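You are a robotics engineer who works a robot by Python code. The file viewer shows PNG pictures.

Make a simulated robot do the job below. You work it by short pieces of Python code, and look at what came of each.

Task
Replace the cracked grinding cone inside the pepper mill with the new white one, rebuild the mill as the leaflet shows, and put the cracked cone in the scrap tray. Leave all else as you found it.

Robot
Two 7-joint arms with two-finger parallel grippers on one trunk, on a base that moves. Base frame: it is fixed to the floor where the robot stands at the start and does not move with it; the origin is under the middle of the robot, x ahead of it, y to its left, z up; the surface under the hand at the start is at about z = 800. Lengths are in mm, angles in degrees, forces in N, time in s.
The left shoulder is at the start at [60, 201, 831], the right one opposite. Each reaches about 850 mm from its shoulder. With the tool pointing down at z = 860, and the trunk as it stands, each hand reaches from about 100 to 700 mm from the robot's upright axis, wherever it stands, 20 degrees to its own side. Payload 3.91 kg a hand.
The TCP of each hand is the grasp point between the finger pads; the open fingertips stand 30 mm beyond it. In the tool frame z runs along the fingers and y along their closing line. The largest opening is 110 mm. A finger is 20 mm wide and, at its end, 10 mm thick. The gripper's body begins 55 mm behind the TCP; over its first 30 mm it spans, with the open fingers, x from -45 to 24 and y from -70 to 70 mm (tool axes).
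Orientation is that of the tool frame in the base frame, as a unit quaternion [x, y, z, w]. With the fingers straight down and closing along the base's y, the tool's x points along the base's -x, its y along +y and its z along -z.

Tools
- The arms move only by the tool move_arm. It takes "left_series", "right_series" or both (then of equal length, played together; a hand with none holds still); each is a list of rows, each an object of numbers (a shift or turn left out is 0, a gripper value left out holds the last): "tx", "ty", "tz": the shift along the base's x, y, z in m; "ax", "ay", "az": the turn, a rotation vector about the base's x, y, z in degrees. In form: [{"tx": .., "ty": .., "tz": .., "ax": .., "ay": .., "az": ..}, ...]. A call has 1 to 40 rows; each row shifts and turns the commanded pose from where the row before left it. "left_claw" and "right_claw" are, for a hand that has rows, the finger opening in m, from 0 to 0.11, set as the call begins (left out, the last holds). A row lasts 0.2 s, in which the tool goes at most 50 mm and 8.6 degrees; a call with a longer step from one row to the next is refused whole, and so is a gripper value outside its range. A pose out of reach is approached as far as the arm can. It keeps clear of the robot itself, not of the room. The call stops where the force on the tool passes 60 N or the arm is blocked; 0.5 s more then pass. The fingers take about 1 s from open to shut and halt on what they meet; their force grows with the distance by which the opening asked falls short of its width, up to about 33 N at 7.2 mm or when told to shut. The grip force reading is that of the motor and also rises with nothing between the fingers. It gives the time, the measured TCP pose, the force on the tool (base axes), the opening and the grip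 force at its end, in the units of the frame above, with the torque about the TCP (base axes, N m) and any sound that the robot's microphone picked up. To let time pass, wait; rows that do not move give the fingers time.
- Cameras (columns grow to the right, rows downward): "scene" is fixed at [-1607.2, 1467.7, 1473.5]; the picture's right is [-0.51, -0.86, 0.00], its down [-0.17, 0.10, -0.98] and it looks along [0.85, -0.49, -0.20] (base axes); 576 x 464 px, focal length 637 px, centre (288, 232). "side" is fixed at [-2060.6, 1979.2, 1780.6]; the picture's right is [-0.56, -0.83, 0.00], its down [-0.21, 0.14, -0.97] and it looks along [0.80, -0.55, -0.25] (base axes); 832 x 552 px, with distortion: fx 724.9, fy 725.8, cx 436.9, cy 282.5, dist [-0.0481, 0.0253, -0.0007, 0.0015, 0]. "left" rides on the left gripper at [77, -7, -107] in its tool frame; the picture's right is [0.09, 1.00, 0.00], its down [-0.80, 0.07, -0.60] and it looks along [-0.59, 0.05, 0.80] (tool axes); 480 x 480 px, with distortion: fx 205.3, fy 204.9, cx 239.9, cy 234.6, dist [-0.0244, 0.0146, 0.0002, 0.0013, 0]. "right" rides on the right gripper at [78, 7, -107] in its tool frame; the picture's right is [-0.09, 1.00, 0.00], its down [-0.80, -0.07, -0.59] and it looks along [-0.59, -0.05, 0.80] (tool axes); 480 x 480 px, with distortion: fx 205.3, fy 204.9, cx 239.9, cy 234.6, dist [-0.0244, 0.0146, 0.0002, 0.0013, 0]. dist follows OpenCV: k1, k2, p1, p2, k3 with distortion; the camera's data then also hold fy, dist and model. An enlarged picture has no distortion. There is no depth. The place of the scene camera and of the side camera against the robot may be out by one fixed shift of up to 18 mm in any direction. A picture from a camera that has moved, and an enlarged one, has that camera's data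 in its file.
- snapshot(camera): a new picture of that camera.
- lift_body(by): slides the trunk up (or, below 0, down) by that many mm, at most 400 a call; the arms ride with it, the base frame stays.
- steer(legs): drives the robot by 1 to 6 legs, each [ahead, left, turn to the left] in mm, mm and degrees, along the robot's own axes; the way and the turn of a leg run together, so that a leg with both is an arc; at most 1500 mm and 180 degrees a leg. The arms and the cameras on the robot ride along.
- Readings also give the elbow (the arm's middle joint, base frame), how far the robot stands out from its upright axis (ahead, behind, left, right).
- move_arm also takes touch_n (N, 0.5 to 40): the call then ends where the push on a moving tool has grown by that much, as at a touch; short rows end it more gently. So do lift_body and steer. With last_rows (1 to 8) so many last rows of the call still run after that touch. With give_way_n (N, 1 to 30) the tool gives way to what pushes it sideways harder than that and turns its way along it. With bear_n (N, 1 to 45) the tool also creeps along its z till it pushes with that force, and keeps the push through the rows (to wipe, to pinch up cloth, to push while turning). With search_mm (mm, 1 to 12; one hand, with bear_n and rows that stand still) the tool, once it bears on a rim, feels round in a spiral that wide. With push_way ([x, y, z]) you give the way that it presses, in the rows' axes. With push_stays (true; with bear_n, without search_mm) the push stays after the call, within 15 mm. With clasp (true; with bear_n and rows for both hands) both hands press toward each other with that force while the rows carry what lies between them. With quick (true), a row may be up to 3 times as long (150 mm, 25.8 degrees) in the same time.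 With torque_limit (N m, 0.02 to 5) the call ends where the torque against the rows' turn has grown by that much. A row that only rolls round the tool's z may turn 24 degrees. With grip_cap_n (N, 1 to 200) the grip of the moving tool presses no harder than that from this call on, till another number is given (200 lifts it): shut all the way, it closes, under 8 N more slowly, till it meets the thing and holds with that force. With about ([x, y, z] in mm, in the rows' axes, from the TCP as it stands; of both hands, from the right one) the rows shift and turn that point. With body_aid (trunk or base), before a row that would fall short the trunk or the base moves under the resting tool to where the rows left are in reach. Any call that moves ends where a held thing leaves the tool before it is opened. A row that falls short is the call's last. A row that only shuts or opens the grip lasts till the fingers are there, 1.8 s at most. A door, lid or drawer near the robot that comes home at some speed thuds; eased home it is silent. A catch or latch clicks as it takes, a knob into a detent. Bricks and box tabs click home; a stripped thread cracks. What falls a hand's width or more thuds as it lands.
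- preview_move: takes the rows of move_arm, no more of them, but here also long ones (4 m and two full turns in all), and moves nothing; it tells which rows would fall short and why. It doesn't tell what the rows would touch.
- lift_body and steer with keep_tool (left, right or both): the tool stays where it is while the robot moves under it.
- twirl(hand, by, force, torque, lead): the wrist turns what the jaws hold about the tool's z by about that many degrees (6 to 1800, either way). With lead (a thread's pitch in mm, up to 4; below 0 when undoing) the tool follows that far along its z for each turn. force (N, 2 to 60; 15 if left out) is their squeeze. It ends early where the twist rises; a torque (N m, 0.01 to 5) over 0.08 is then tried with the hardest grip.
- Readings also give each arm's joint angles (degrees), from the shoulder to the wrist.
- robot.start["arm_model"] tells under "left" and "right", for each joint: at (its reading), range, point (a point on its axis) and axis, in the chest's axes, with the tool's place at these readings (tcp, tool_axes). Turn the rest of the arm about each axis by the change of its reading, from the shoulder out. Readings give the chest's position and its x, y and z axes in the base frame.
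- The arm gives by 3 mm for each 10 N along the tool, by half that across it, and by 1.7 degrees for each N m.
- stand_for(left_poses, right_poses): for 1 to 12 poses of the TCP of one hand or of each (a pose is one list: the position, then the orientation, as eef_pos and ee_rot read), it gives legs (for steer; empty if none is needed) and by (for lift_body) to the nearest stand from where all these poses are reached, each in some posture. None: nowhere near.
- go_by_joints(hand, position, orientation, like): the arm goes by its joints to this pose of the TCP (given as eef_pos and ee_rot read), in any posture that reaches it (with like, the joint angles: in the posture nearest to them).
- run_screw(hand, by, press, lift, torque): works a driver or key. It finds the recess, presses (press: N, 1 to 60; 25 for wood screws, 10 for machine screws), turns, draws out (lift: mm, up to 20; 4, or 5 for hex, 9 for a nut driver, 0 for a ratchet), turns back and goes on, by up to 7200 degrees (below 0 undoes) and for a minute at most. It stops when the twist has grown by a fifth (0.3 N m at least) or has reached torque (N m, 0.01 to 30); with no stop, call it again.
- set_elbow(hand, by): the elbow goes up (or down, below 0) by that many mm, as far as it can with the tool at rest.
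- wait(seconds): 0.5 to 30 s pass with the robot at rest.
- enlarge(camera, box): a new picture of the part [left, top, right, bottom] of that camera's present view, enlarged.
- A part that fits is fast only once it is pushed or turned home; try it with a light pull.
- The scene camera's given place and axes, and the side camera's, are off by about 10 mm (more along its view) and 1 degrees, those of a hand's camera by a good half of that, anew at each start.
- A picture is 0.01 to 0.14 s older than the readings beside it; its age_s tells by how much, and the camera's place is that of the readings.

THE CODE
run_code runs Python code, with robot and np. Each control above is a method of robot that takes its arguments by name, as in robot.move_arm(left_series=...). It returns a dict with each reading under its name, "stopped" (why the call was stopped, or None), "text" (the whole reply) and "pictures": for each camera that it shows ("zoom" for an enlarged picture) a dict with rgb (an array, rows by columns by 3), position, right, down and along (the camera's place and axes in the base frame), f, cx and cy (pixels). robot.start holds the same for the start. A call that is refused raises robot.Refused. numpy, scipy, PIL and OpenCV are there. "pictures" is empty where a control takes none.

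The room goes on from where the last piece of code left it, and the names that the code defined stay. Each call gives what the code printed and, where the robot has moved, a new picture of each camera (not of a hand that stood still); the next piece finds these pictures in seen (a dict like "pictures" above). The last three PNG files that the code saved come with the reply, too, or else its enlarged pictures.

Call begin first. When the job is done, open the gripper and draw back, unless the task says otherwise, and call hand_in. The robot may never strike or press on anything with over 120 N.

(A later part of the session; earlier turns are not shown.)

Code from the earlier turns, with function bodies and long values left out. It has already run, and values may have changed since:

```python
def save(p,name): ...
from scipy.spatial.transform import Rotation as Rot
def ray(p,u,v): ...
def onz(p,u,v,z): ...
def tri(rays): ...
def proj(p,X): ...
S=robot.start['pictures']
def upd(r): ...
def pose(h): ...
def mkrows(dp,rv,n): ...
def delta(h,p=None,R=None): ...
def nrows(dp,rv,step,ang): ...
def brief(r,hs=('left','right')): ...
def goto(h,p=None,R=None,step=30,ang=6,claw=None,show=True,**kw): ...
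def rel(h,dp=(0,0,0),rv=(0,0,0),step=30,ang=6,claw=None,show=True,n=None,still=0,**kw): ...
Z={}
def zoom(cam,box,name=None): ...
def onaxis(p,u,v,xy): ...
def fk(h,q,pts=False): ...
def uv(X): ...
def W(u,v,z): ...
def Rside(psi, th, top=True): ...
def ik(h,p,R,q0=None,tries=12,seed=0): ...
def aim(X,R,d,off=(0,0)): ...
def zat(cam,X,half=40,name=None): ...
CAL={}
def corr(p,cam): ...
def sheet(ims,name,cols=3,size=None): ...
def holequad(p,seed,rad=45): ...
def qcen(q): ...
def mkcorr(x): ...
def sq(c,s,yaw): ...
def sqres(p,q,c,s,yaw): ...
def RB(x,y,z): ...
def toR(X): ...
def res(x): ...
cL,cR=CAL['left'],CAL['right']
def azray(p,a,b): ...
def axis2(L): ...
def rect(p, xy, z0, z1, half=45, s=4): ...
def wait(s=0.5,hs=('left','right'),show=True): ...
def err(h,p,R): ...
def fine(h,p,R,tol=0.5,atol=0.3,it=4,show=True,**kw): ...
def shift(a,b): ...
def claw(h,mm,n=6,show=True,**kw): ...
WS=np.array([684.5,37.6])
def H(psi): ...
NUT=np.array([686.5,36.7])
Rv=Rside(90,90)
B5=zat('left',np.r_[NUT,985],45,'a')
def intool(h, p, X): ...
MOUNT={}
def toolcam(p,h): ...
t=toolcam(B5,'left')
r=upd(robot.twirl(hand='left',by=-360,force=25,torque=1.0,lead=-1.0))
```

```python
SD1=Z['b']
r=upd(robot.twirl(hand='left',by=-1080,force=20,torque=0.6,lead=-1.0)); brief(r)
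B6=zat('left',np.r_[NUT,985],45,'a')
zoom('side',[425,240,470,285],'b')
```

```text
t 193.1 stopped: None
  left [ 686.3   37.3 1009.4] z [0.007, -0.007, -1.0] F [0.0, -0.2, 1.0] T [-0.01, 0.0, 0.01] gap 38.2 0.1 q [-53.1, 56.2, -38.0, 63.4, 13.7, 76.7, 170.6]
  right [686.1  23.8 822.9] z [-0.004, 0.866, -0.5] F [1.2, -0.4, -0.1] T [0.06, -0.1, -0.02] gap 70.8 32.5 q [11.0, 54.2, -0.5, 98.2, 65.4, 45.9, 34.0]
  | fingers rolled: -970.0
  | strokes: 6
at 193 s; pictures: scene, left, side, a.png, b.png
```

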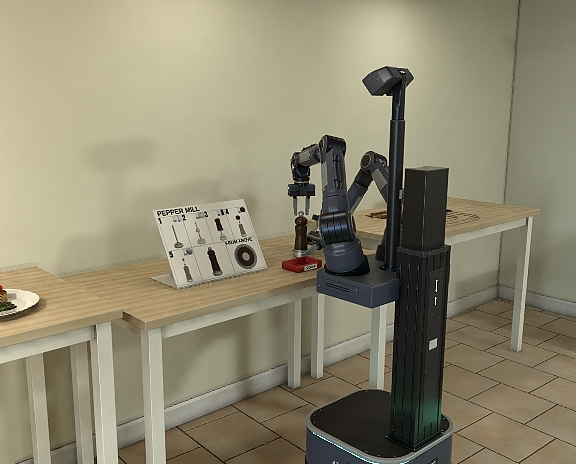

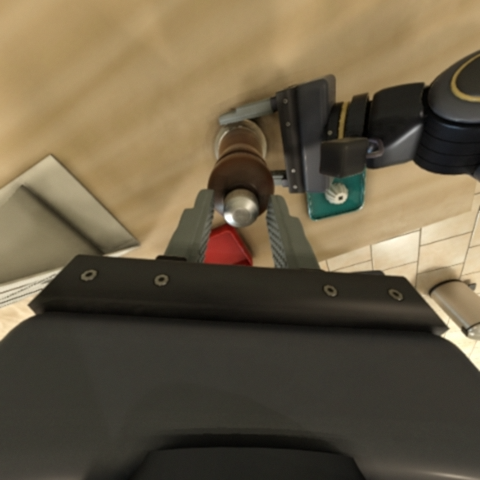

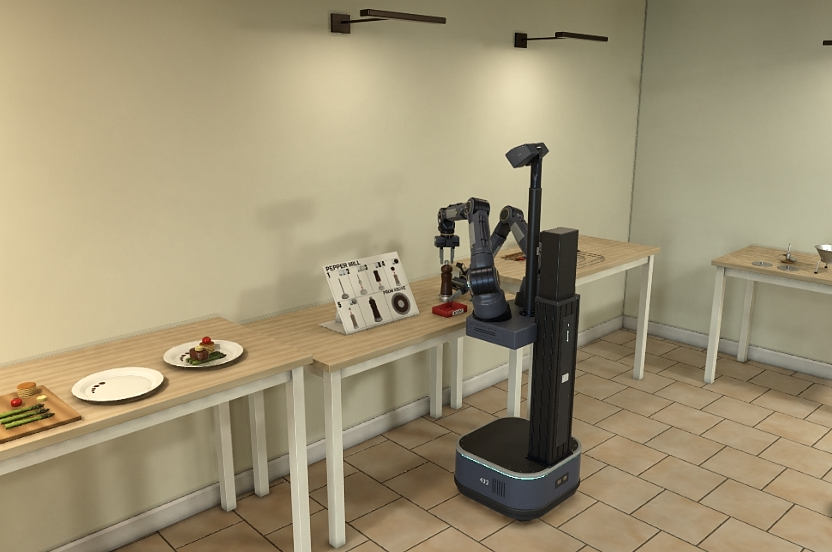

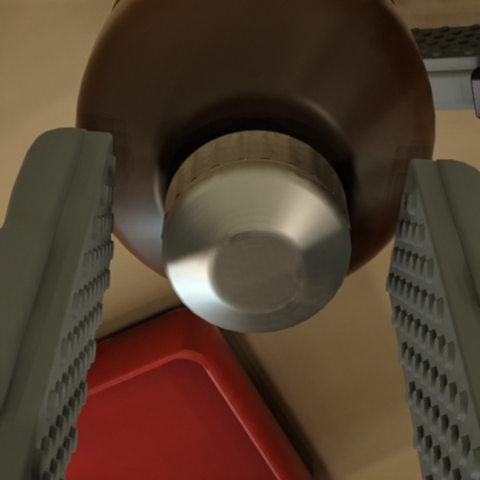

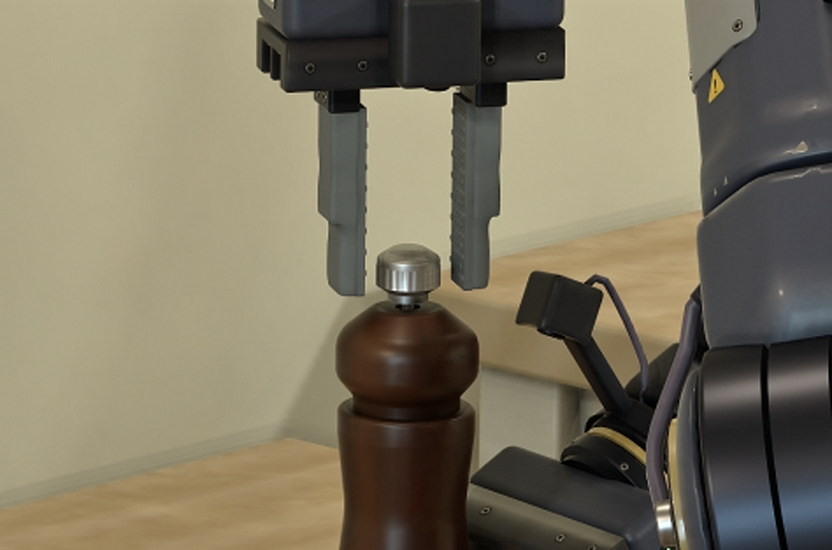

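```python
_,Rn=pose('left'); az=np.degrees(np.arctan2(*Rn.as_matrix()[1::-1,0])); print(az)
goto('left',np.r_[686.4,37,1006.5],Rside(az,90),step=3)
r=upd(robot.twirl(hand='left',by=-900,force=20,torque=0.6,lead=-1.0)); brief(r)
B6=zat('left',np.r_[NUT,988],45,'a')
zoom('side',[425,240,470,285],'b')
```

```text
-19.809000368158536
t 193.7 stopped: None
  left [ 687.    37.8 1007. ] z [-0.001, -0.004, -1.0] F [0.5, -0.3, 0.1] T [-0.01, 0.02, -0.01] gap 38.2 0.0 q [-52.8, 56.7, -37.9, 62.9, 13.6, 77.1, 170.6]
  | left joints allow a turn about the tool's z of: [360.0, -20.0]
t 231.2 stopped: it has come off its thread and is still held
  left [ 685.9   37.2 1011.1] z [-0.009, -0.006, -1.0] F [-0.5, -0.5, -0.3] T [0.01, 0.02, -0.01] gap 23.9 32.7 q [-52.8, 56.6, -37.9, 62.2, 13.8, 78.3, 170.2]
  right [686.2  23.7 822.9] z [-0.005, 0.866, -0.5] F [0.7, -2.5, 0.3] T [-0.06, -0.05, -0.04] gap 70.6 32.6 q [11.0, 54.2, -0.5, 98.2, 65.4, 45.9, 33.9]
  | fingers rolled: -360.0
  | strokes: 5
  | stopped: it has come off its thread and is still held
at 231 s; pictures: scene, left, side, a.png, b.png
```

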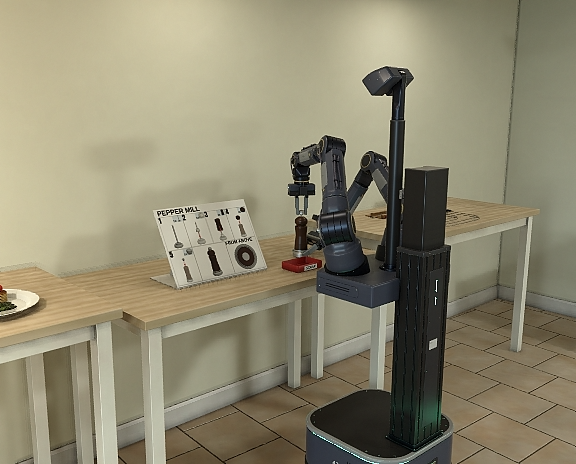

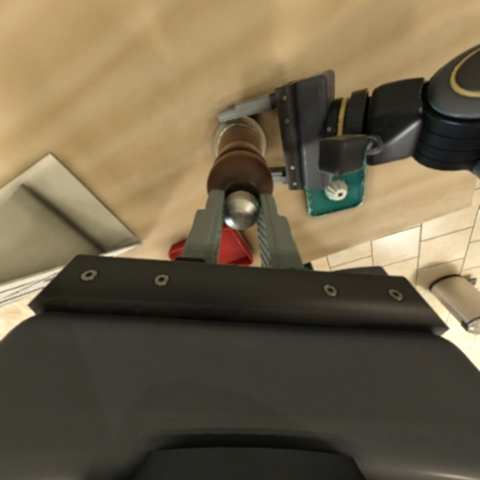

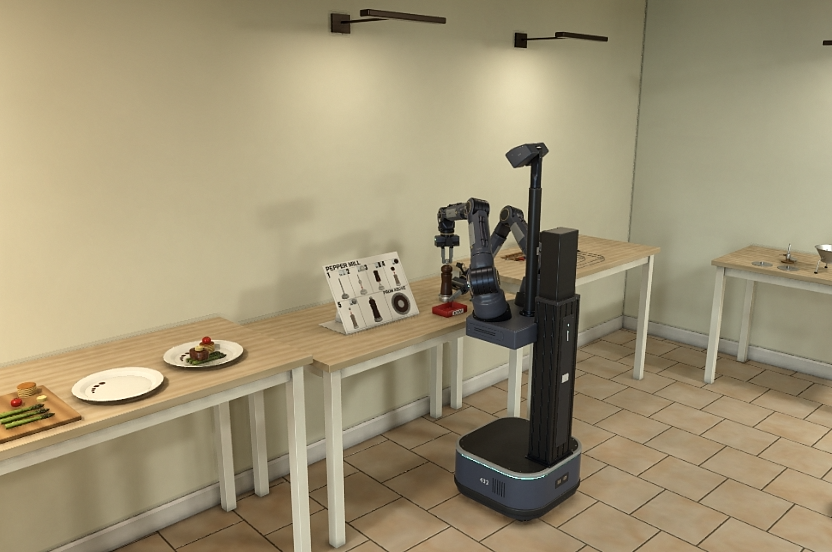

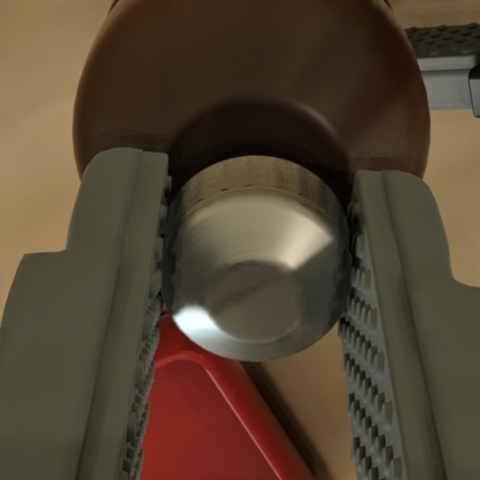

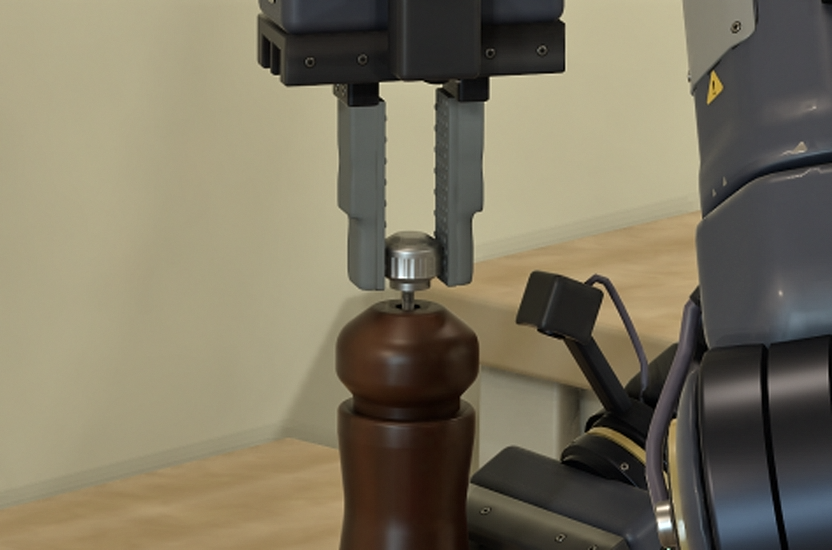

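```python
NUTOFF=pose('left')
rel('left',(0,0,8),step=2,touch_n=6)
rel('left',(0,0,30),step=10)
PN=RB(470,70,0)[:2]; print(PN)
R192=Rside(192,90)
goto('left',np.r_[WS+[0,20],1070],Rside(270,90),step=20,ang=8)
goto('left',np.r_[PN,1040],R192,step=20,ang=8)
zoom('side',[425,240,470,285],'b')
```

```text
t 232.4 stopped: None
  left [ 686.7   35.5 1019.2] z [-0.009, -0.006, -1.0] F [1.0, 0.7, -1.1] T [-0.04, -0.04, -0.03] gap 23.9 32.3 q [-52.7, 56.4, -37.9, 60.9, 13.7, 79.8, 170.4]
  | left joints allow a turn about the tool's z of: [360.0, -10.0]
t 233.4 stopped: None
  left [ 686.6   36.6 1049.8] z [-0.009, -0.006, -1.0] F [-0.8, 0.0, 0.0] T [0.01, 0.02, -0.03] gap 23.9 33.1 q [-52.8, 55.4, -38.3, 56.8, 13.2, 84.6, 171.0]
  | left joints allow a turn about the tool's z of: [360.0, -10.0]
[617.38 158.67]
t 235.7 stopped: None
  left [ 684.3   55.9 1069.2] z [-0.004, -0.001, -1.0] F [0.2, 0.2, -0.7] T [-0.01, -0.04, -0.04] gap 23.9 33.0 q [-46.0, 49.9, -24.3, 57.0, 0.9, 85.7, 105.9]
  | left joints allow a turn about the tool's z of: [300.0, -80.0]
t 238.0 stopped: None
  left [ 619.3  161.1 1040.5] z [-0.005, -0.007, -1.0] F [0.0, 0.4, -0.2] T [0.0, 0.02, -0.03] gap 23.9 33.0 q [-32.5, 31.3, -10.1, 84.0, -13.4, 73.8, 27.8]
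  | left joints allow a turn about the tool's z of: [220.0, -200.0]
at 238 s; pictures: scene, left, side, b.png
```

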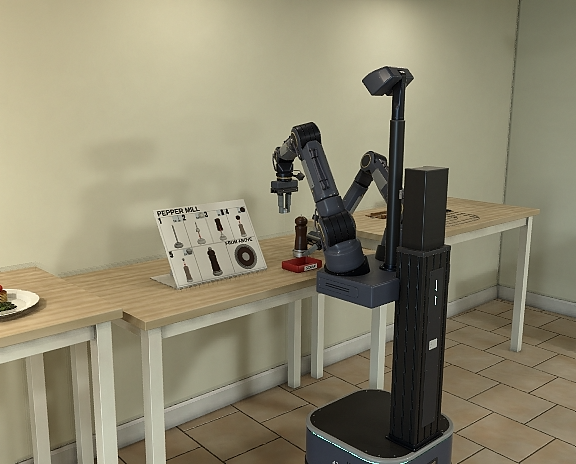

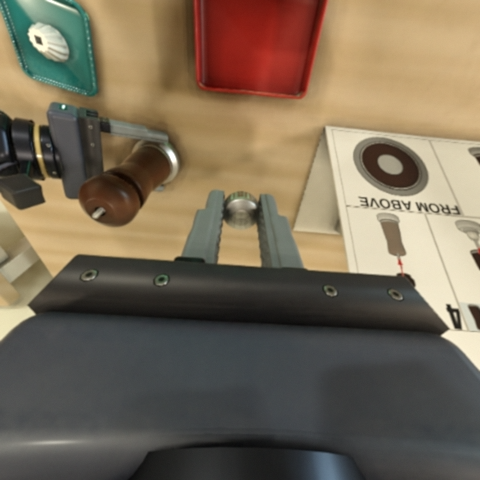

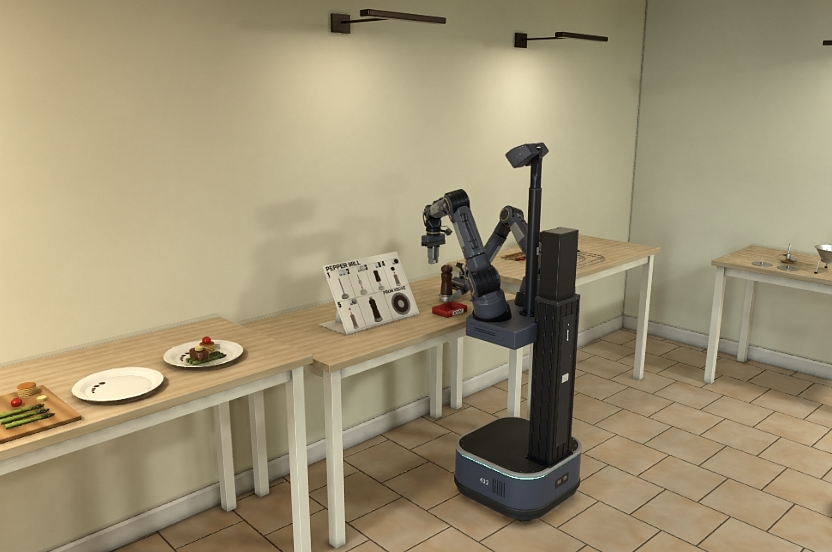

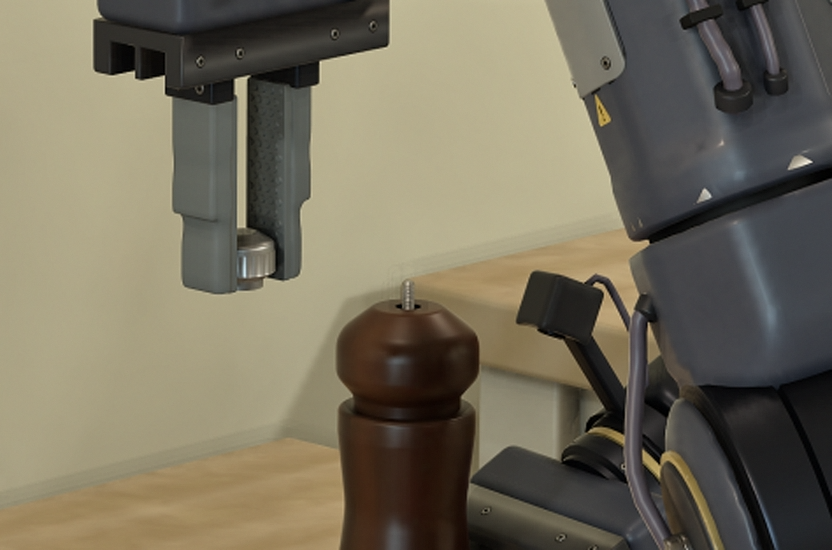

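```python
HT=zoom('left',[65,175,145,255],'a')
goto('left',np.r_[PN,900],R192,step=25)
goto('left',np.r_[PN,840],R192,step=15)
r=rel('left',(0,0,-16),step=1,touch_n=3)
zat('left',np.r_[PN,810],45,'b')
```

```text
t 239.8 stopped: None
  left [616.9 156.9 900.3] z [0.004, 0.002, -1.0] F [0.1, 0.7, -0.4] T [-0.04, -0.01, 0.01] gap 23.9 33.0 q [-28.5, 41.8, -11.2, 95.9, -15.0, 50.4, 29.6]
  | left joints allow a turn about the tool's z of: [230.0, -200.0]
t 241.3 stopped: None
  left [615.  158.6 839.4] z [0.004, 0.002, -1.0] F [0.4, 0.0, -0.5] T [0.02, 0.01, -0.02] gap 23.9 33.0 q [-26.3, 48.6, -11.9, 97.7, -15.7, 41.3, 29.9]
  | left joints allow a turn about the tool's z of: [230.0, -200.0]
t 244.0 stopped: stopped in row 11 (left hand): the force on the tool changed by as much as was asked; the commanded pose now lies on the row's line, as far along as the tool got
  left [615.  159.2 830.9] z [0.004, 0.002, -1.0] F [0.4, 0.6, -0.1] T [0.0, 0.01, 0.02] gap 23.9 32.5 q [-26.0, 49.6, -12.0, 97.8, -15.8, 40.2, 29.9]
  | left joints allow a turn about the tool's z of: [230.0, -200.0]
  | stopped in row 11 (left hand): the force on the tool changed by as much as was asked; the commanded pose now lies on the row's line, as far along as the tool got
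at 244 s; pictures: scene, left, side, a.png, b.png
```

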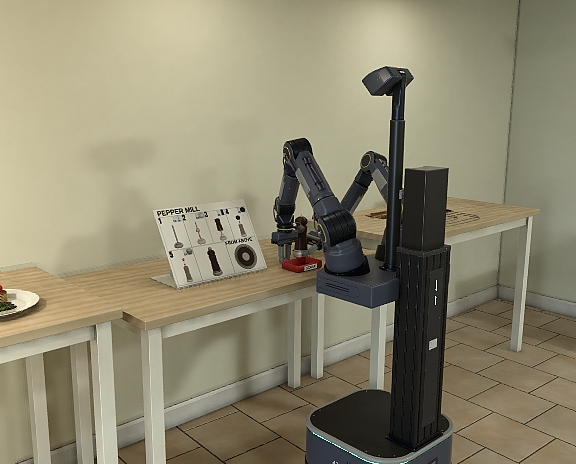

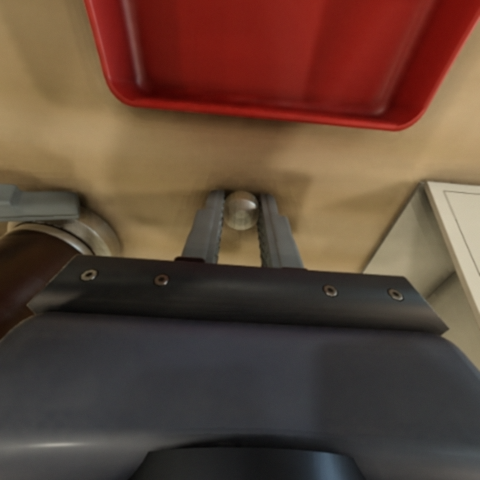

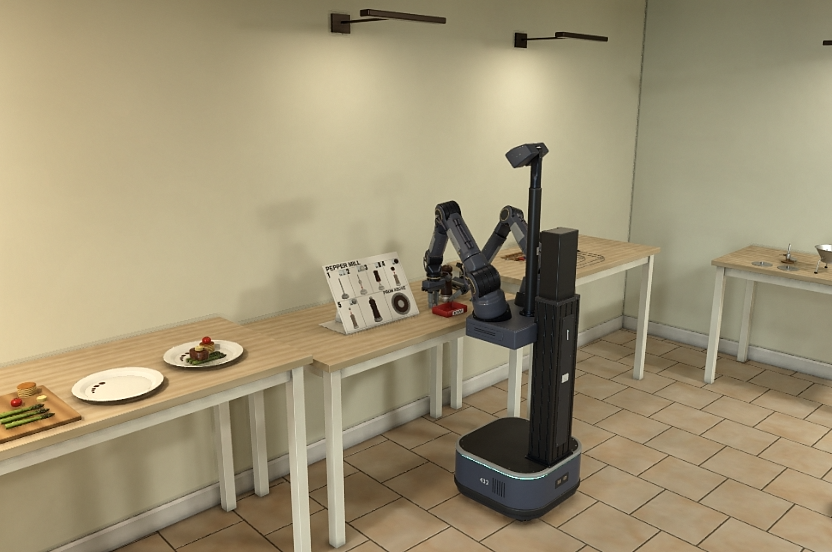

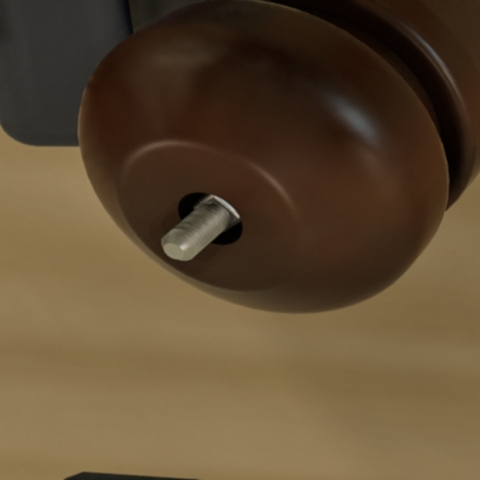

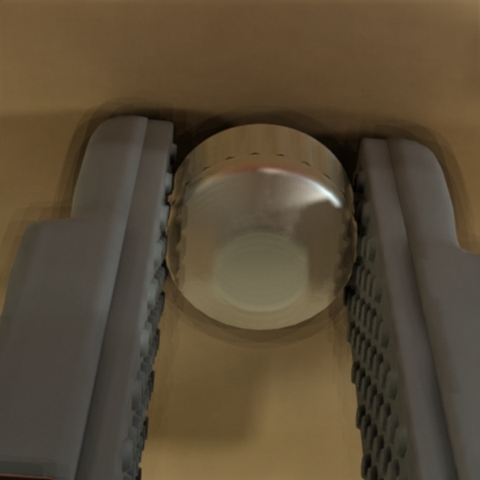

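```python
rel('left',(0,0,-0.7),n=1,still=1,show=False)
claw('left',42,5)
PNUT=pose('left')[0]
zat('left',np.r_[PN,810],45,'b')
rel('left',(0,0,40),step=10)
goto('left',np.r_[PN,1050],R192,step=30,claw=80)
AX=np.array([686.3,37.0])
R=Rside(192,90)
goto('left',np.r_[AX,1030]-H(192)*50,R,step=20)
HT2=zat('left',np.r_[AX,969],40,'a')
```

```text
t 246.1 stopped: None
  left [614.7 160.6 830.7] z [0.002, 0.002, -1.0] F [-0.5, 0.6, -0.7] T [-0.04, 0.01, -0.01] gap 41.3 0.0 q [-25.9, 49.7, -12.0, 97.7, -15.8, 40.2, 29.9]
  | left joints allow a turn about the tool's z of: [230.0, -200.0]
t 247.3 stopped: None
  left [614.7 159.6 870. ] z [0.002, 0.002, -1.0] F [-0.6, -0.5, 0.0] T [0.02, 0.0, 0.02] gap 41.3 0.0 q [-27.3, 45.0, -11.6, 97.0, -15.2, 45.9, 29.5]
  | left joints allow a turn about the tool's z of: [230.0, -200.0]
t 249.2 stopped: None
  left [ 617.5  159.3 1050.2] z [0.002, 0.002, -1.0] F [-0.5, -0.4, 0.7] T [0.0, 0.01, 0.02] gap 79.6 0.1 q [-33.1, 30.7, -10.1, 83.0, -13.7, 75.3, 28.1]
  | left joints allow a turn about the tool's z of: [220.0, -200.0]
t 251.3 stopped: None
  left [ 735.6   45.9 1028.9] z [-0.004, -0.0, -1.0] F [0.5, 0.0, -0.6] T [0.02, -0.02, -0.02] gap 79.6 0.0 q [-35.5, 59.9, -7.4, 42.9, -10.5, 88.0, 31.7]
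  | left joints allow a turn about the tool's z of: [210.0, -150.0]
at 251 s; pictures: scene, left, side, b.png, a.png
```

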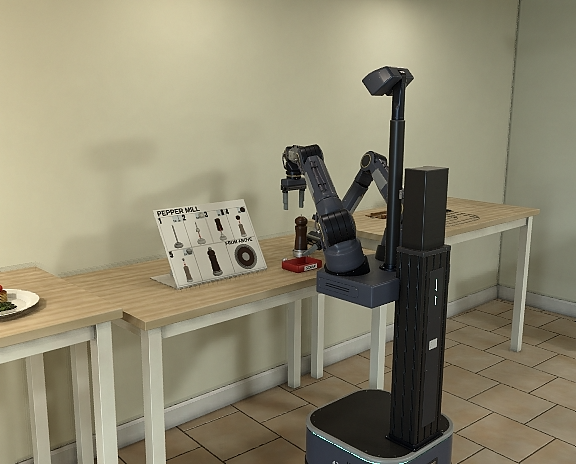

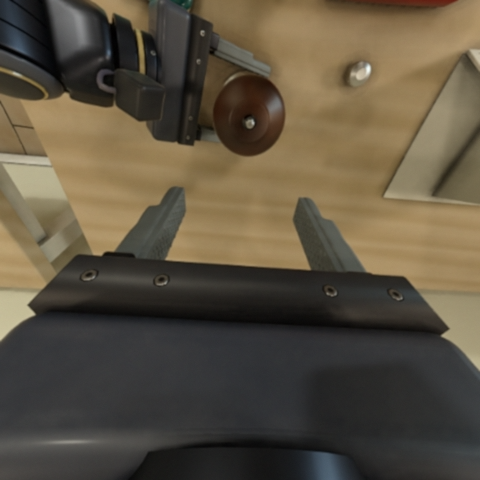

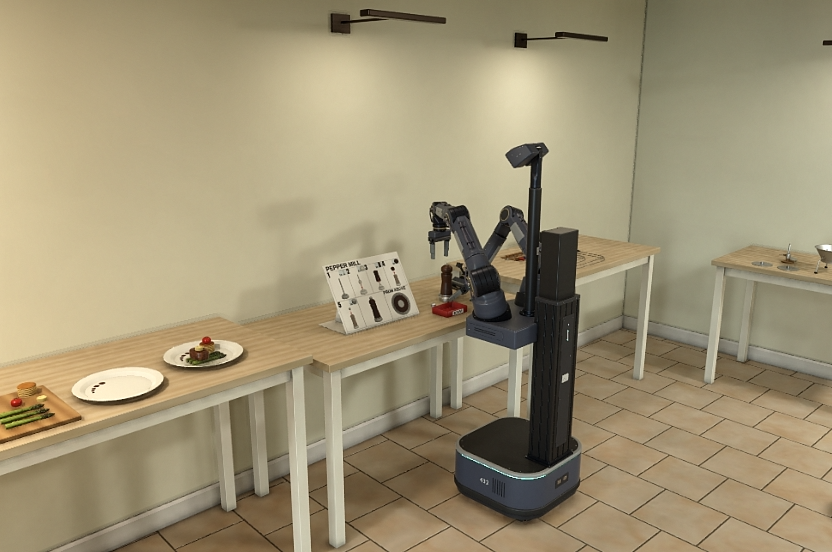

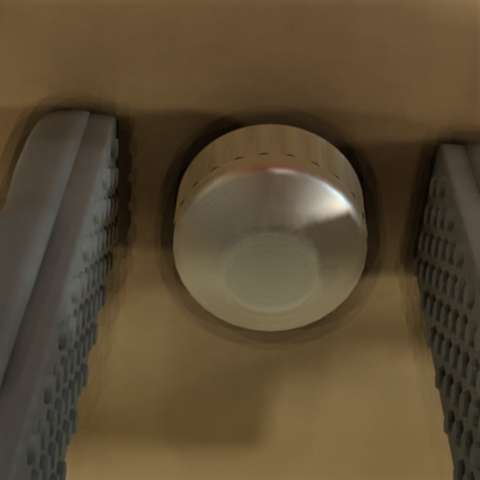

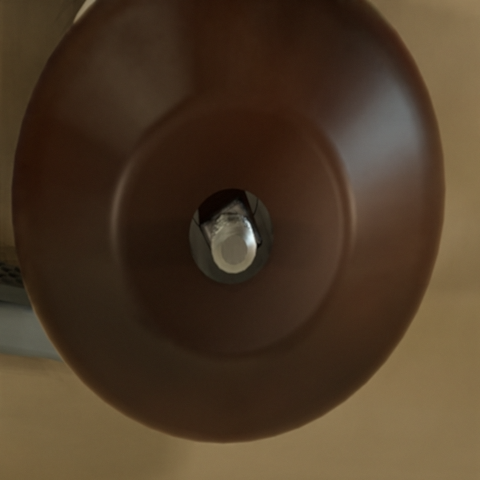

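```python
print(onz(cL(HT2),233,250,980),onz(cL(HT2),230,236,969))
R270=Rside(270,90)
goto('left',np.r_[AX,1030],R270,step=15,ang=8,claw=74)
goto('left',np.r_[AX,990],R270,step=10)
goto('left',np.r_[AX,968],R270,step=6)
C1=zat('left',np.r_[AX,960],70,'a')
zoom('side',[425,240,470,285],'b')
```

```text
[685.91  35.66 980.  ] [685.92  35.63 969.  ]
t 253.9 stopped: None
  left [ 687.5   39.6 1031.3] z [0.004, 0.007, -1.0] F [-0.1, -0.3, -0.2] T [0.01, -0.02, -0.01] gap 73.7 0.1 q [-46.6, 52.4, -23.2, 60.1, 0.6, 79.9, 108.1]
  | left joints allow a turn about the tool's z of: [300.0, -80.0]
t 255.3 stopped: None
  left [686.2  36.  991.3] z [-0.001, -0.001, -1.0] F [0.5, 0.3, -0.3] T [-0.01, 0.02, 0.01] gap 73.7 0.1 q [-45.9, 54.2, -22.7, 64.5, 1.2, 73.9, 107.5]
  | left joints allow a turn about the tool's z of: [310.0, -90.0]
t 256.6 stopped: None
  left [687.1  36.4 966.4] z [-0.001, -0.001, -1.0] F [0.1, -0.2, 0.0] T [0.0, -0.01, 0.01] gap 73.7 0.1 q [-45.3, 55.6, -22.5, 66.7, 1.4, 70.2, 107.3]
  | left joints allow a turn about the tool's z of: [310.0, -90.0]
at 257 s; pictures: scene, left, side, a.png, b.png
```

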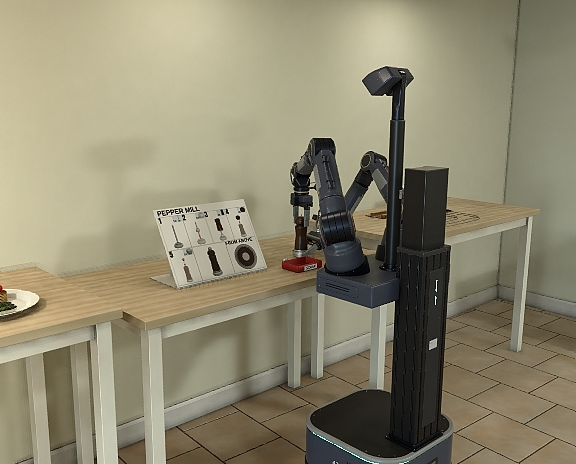

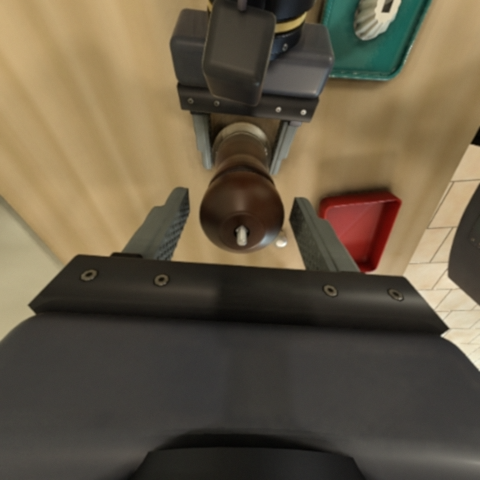

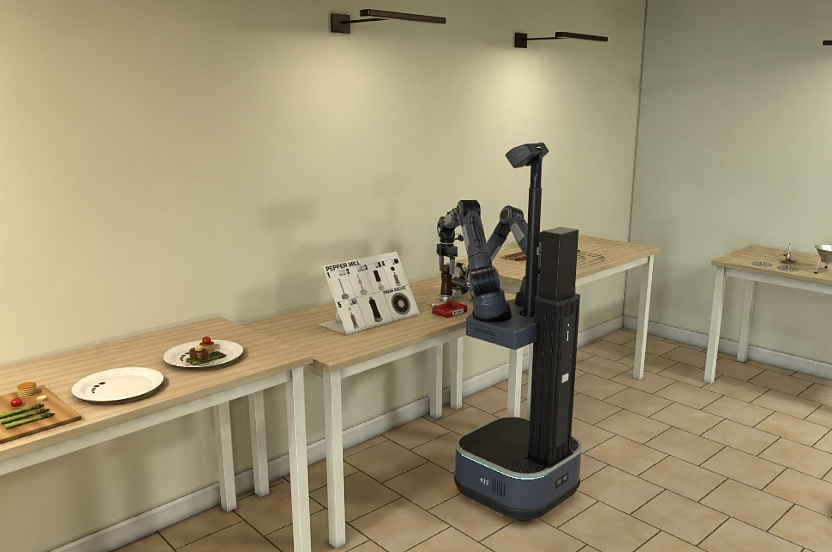

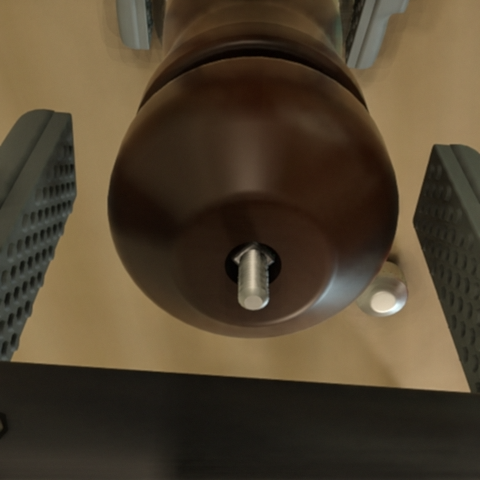

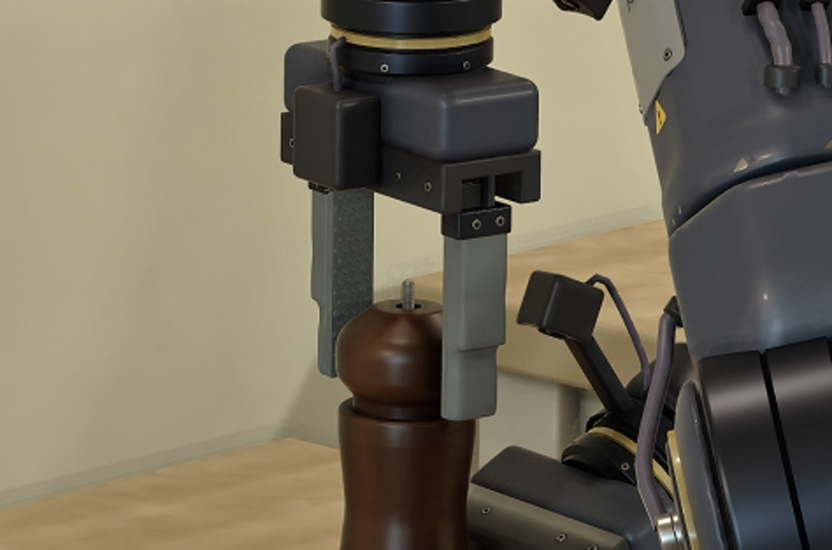

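```python
claw('left',60,3,show=False)
claw('left',0,6,grip_cap_n=22)
HEADON=pose('left')
HG0=zoom('left',[200,190,280,270],'a')
r=rel('left',(0,0,20),step=2.5,touch_n=10)
if not r['stopped']: r=rel('left',(0,0,50),step=4,touch_n=10)
HG1=zoom('left',[200,190,280,270],'c')
zoom('side',[425,240,470,285],'b')
```

```text
t 259.7 stopped: None
  left [686.9  36.4 966.6] z [-0.001, -0.001, -1.0] F [0.2, 0.7, 0.0] T [0.01, 0.01, 0.01] gap 52.7 19.2 q [-45.4, 55.6, -22.5, 66.7, 1.4, 70.2, 107.3]
  | left joints allow a turn about the tool's z of: [310.0, -90.0]
t 261.7 stopped: None
  left [687.5  36.5 986.3] z [-0.001, -0.001, -1.0] F [0.8, -0.8, -0.1] T [-0.02, -0.03, 0.03] gap 52.7 18.6 q [-45.7, 54.6, -22.7, 64.7, 1.2, 73.2, 107.4]
  | left joints allow a turn about the tool's z of: [310.0, -90.0]
t 264.6 stopped: None
  left [ 686.    36.9 1035.1] z [-0.001, -0.001, -1.0] F [0.2, 0.7, -1.2] T [0.02, -0.01, 0.02] gap 52.7 19.4 q [-46.6, 52.4, -22.9, 59.4, 0.9, 80.8, 107.7]
  | left joints allow a turn about the tool's z of: [300.0, -80.0]
at 265 s; pictures: scene, left, side, a.png, c.png, b.png
```

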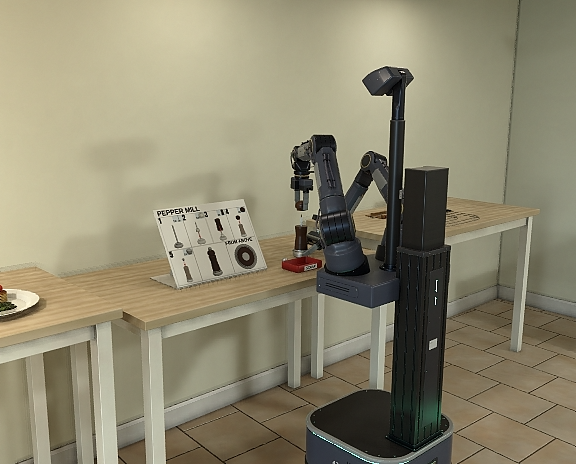

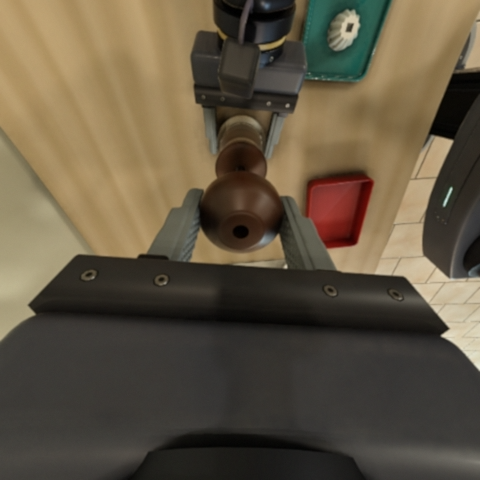

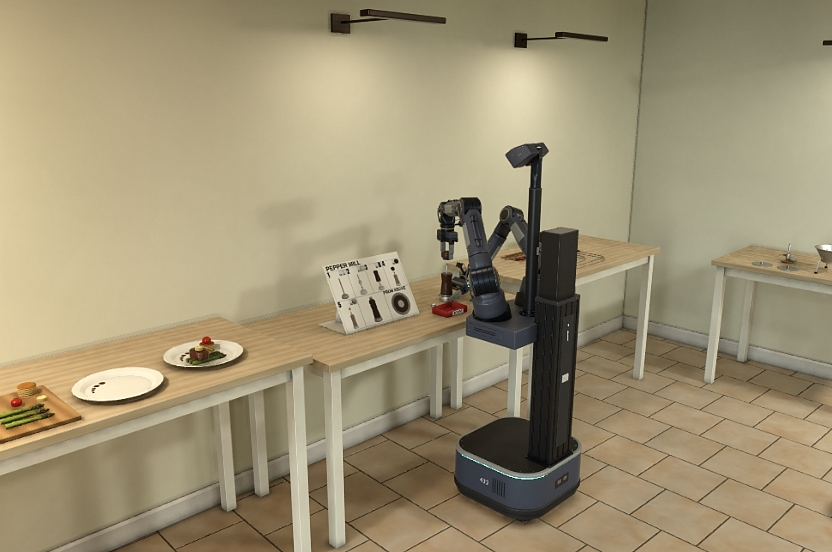

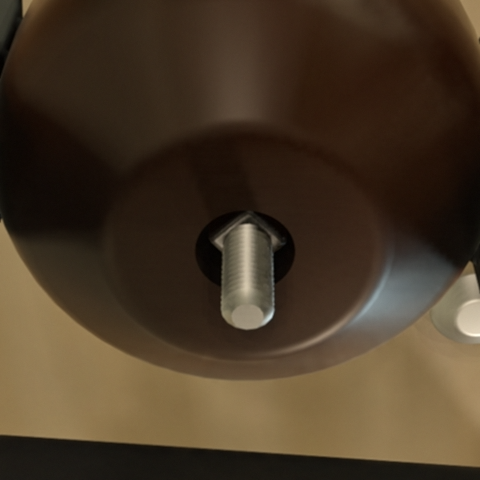

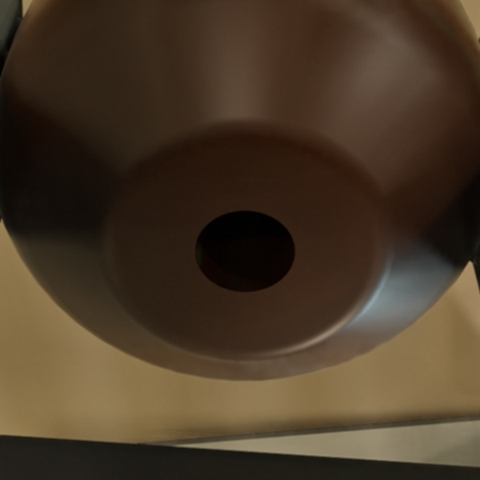

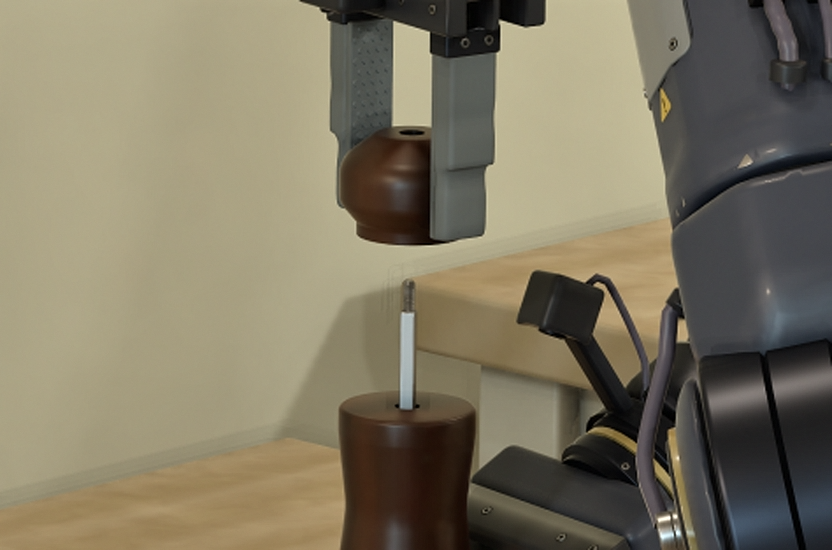

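```python
PH=RB(545,75,0)[:2]; print(PH)
goto('left',np.r_[PH,1040],R192,step=20,ang=8)
goto('left',np.r_[PH,900],R192,step=25)
goto('left',np.r_[PH,846],R192,step=15)
r=rel('left',(0,0,-16),step=1,touch_n=3)
HG2=zoom('left',[200,190,280,270],'c')
```

```text
[689.67 179.28]
t 267.1 stopped: None
  left [ 688.6  180.2 1042.4] z [-0.006, -0.003, -1.0] F [0.0, 0.0, -0.2] T [-0.02, -0.02, 0.03] gap 52.7 19.1 q [-26.6, 41.7, -8.7, 65.6, -13.1, 80.3, 22.5]
  | left joints allow a turn about the tool's z of: [210.0, -180.0]
t 268.7 stopped: None
  left [692.2 178.4 898.8] z [-0.001, -0.006, -1.0] F [-0.1, -0.7, -0.3] T [0.01, 0.0, -0.02] gap 52.7 19.7 q [-22.4, 50.8, -9.3, 77.0, -13.7, 58.8, 23.6]
  | left joints allow a turn about the tool's z of: [220.0, -190.0]
t 270.0 stopped: None
  left [688.6 178.5 844.4] z [0.004, 0.002, -1.0] F [0.0, -0.3, -0.7] T [0.0, -0.01, 0.04] gap 52.7 18.7 q [-21.1, 55.4, -10.0, 79.5, -14.5, 51.4, 24.4]
  | left joints allow a turn about the tool's z of: [220.0, -190.0]
t 273.4 stopped: stopped in row 15 (left hand): the force on the tool changed by as much as was asked; the commanded pose now lies on the row's line, as far along as the tool got
  left [689.2 178.1 835.1] z [0.004, 0.002, -1.0] F [0.1, 0.6, -0.2] T [0.01, 0.01, -0.01] gap 52.7 19.1 q [-20.7, 56.6, -10.1, 79.3, -14.5, 50.3, 24.3]
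  | left joints allow a turn about the tool's z of: [220.0, -190.0]
  | stopped in row 15 (left hand): the force on the tool changed by as much as was asked; the commanded pose now lies on the row's line, as far along as the tool got
at 273 s; pictures: scene, left, side, c.png
```

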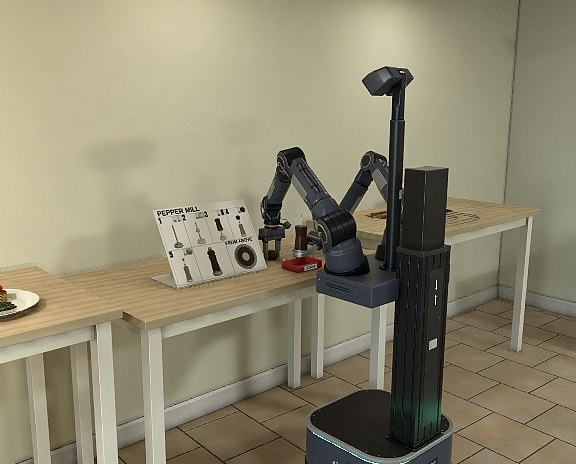

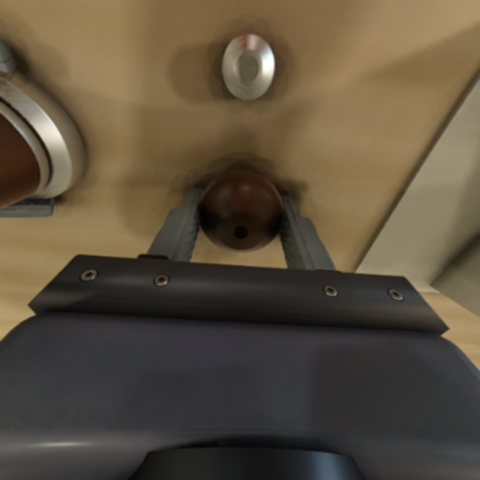

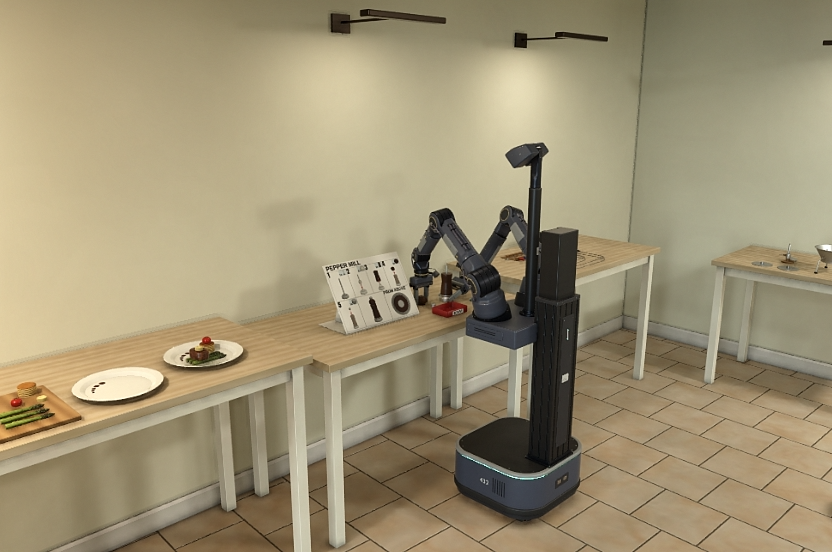

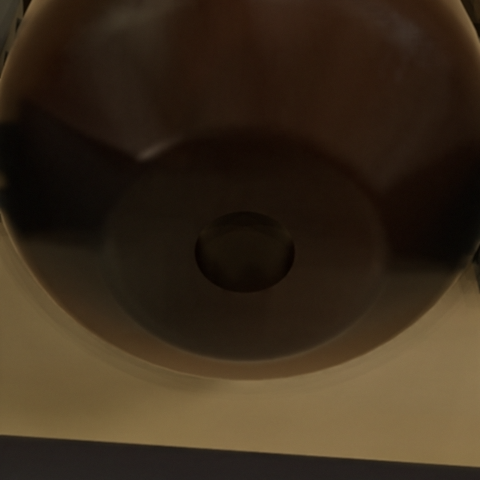

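```python
rel('left',(0,0,-0.7),n=1,still=1,show=False)
claw('left',74,5)
PHEAD=pose('left')
HG3=zoom('left',[200,190,280,270])
rel('left',(0,0,50),step=12)
goto('left',np.r_[PH,890]-H(192)*60,R192,step=15)
HP=zat('left',np.r_[PH,835],40)
goto('left',np.r_[PH,1035],R192,step=25)
goto('left',np.r_[AX,1035],R270,step=20,ang=8)
SH1=zat('left',np.r_[AX,960],40)
sheet([HG3,HP,SH1],'a')
```

```text
t 275.6 stopped: None
  left [689.8 178.6 833. ] z [0.007, 0.007, -1.0] F [-0.3, -0.8, -0.2] T [0.0, 0.02, 0.02] gap 73.7 0.1 q [-21.0, 56.8, -10.3, 79.4, -14.8, 49.9, 24.6]
  | left joints allow a turn about the tool's z of: [220.0, -190.0]
t 277.1 stopped: None
  left [690.1 179.2 884. ] z [0.007, 0.007, -1.0] F [0.3, 0.1, -0.1] T [0.03, 0.02, -0.01] gap 73.7 0.1 q [-22.6, 51.8, -10.0, 78.5, -14.4, 56.2, 24.2]
  | left joints allow a turn about the tool's z of: [220.0, -190.0]
t 278.3 stopped: None
  left [749.5 192.3 890.1] z [-0.002, -0.0, -1.0] F [-0.4, -0.1, 0.3] T [-0.01, 0.0, 0.0] gap 73.7 0.0 q [-19.1, 59.9, -8.8, 59.7, -12.9, 66.1, 19.8]
  | left joints allow a turn about the tool's z of: [210.0, -180.0]
t 280.1 stopped: None
  left [ 689.1  179.2 1036. ] z [0.0, 0.0, -1.0] F [-0.6, 0.1, -0.5] T [-0.01, -0.01, 0.0] gap 73.7 0.1 q [-26.8, 41.7, -8.9, 66.8, -13.3, 78.8, 22.8]
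  | left joints allow a turn about the tool's z of: [210.0, -180.0]
t 282.5 stopped: None
  left [ 685.8   37.3 1033.6] z [0.006, 0.003, -1.0] F [0.6, -0.6, 0.4] T [-0.01, -0.02, 0.01] gap 73.7 0.1 q [-46.8, 52.3, -23.2, 60.0, 0.7, 80.1, 107.6]
  | left joints allow a turn about the tool's z of: [300.0, -80.0]
at 282 s; pictures: scene, left, side, a.png
```

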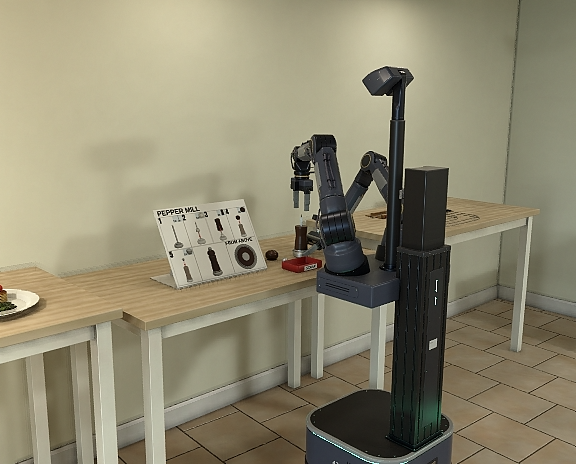

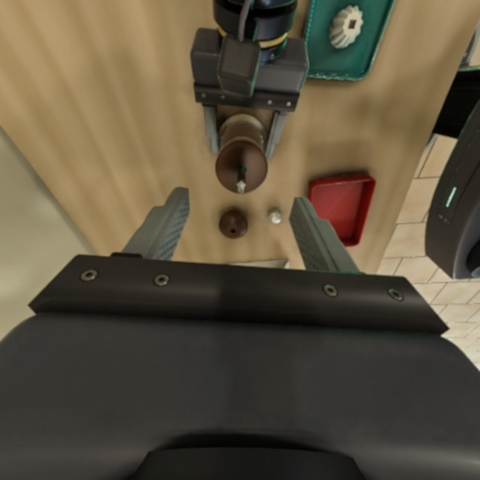

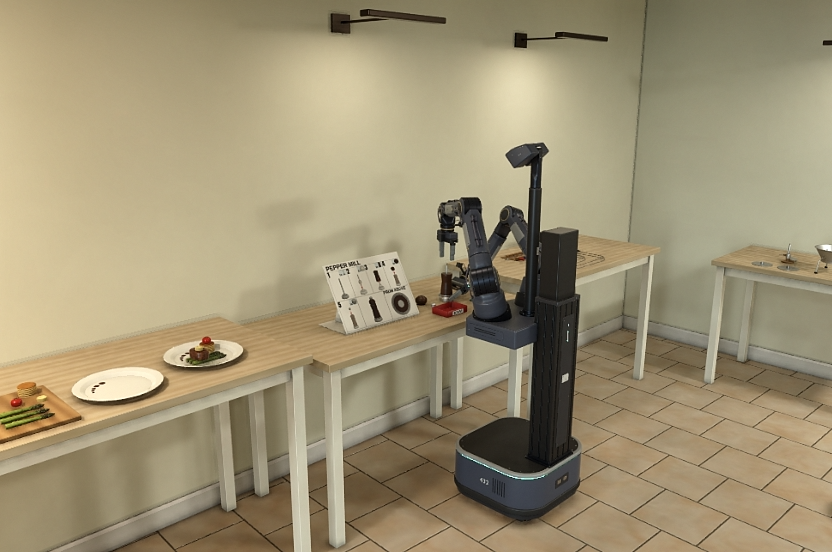

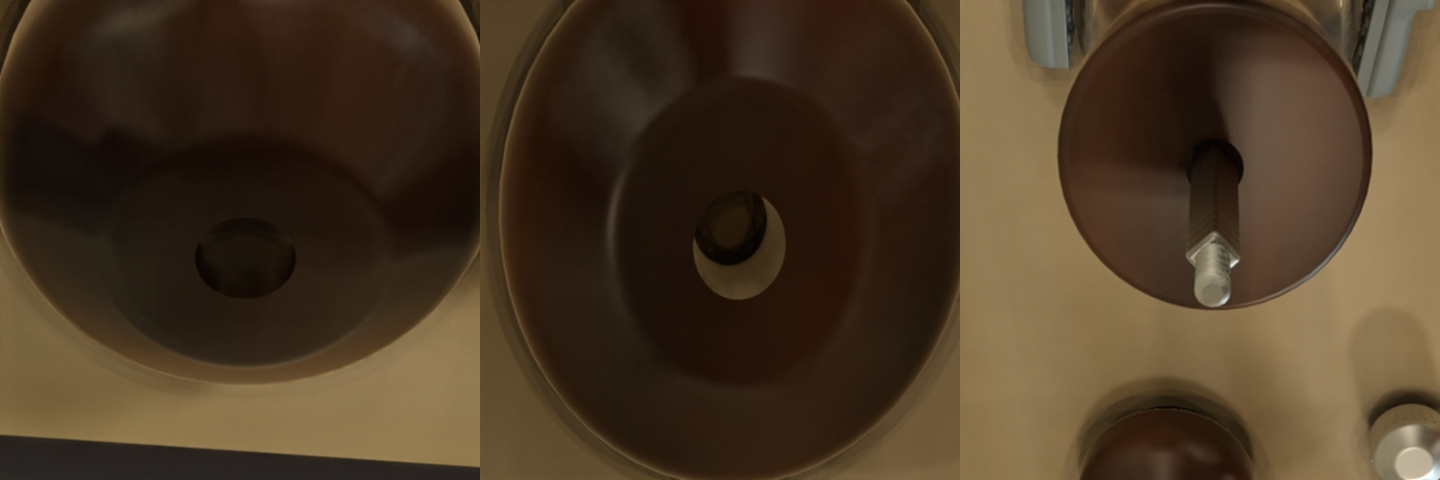

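```python
goto('left',np.r_[AX,975],R270,step=12)
goto('left',np.r_[AX,938],R270,step=6,touch_n=5)
BG=zoom('left',[185,155,295,265])
claw('left',60,3,show=False)
claw('left',0,6,grip_cap_n=28)
BODYON=pose('left')
BG0=zoom('left',[185,155,295,265])
r=rel('left',(0,0,15),step=2,touch_n=10)
wait(0.5)
sheet([BG,BG0,zoom('left',[185,155,295,265])],'a')
zoom('side',[415,245,480,310],'b')
```

```text
t 283.8 stopped: None
  left [687.6  35.5 975.1] z [-0.001, -0.004, -1.0] F [0.4, 0.6, -0.4] T [-0.03, -0.03, 0.02] gap 73.7 0.2 q [-45.5, 55.2, -22.5, 66.0, 1.4, 71.3, 107.1]
  | left joints allow a turn about the tool's z of: [310.0, -90.0]
t 285.8 stopped: None
  left [685.   38.3 937.4] z [-0.003, -0.0, -1.0] F [0.2, 0.5, -0.7] T [-0.03, 0.06, 0.02] gap 73.7 0.1 q [-44.8, 57.2, -22.5, 69.6, 1.7, 65.8, 107.3]
  | left joints allow a turn about the tool's z of: [310.0, -90.0]
t 289.6 stopped: None
  left [685.6  35.5 937.8] z [-0.004, 0.004, -1.0] F [1.9, -0.5, 1.4] T [0.02, 0.04, 0.02] gap 51.9 25.6 q [-44.9, 57.5, -22.6, 68.9, 1.7, 66.4, 107.5]
  | left joints allow a turn about the tool's z of: [310.0, -90.0]
t 291.6 stopped: None
  left [685.5  37.7 953.1] z [-0.004, 0.004, -1.0] F [0.5, -0.4, -1.9] T [0.0, -0.03, 0.0] gap 51.9 25.3 q [-45.3, 56.7, -22.7, 67.8, 1.5, 68.5, 107.5]
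  | left joints allow a turn about the tool's z of: [310.0, -90.0]
t 292.1 stopped: None
  left [685.6  37.8 953.1] z [-0.004, 0.004, -1.0] F [-0.2, -1.2, -2.3] T [-0.01, -0.02, 0.0] gap 51.9 26.1 q [-45.2, 56.7, -22.7, 67.8, 1.5, 68.4, 107.5]
  right [687.3  23.  824.3] z [-0.001, 0.866, -0.5] F [-1.1, -1.5, -0.1] T [0.12, -0.01, 0.06] gap 70.6 32.3 q [11.2, 54.2, -0.5, 98.1, 65.4, 46.1, 33.9]
at 292 s; pictures: scene, left, side, a.png, b.png
```

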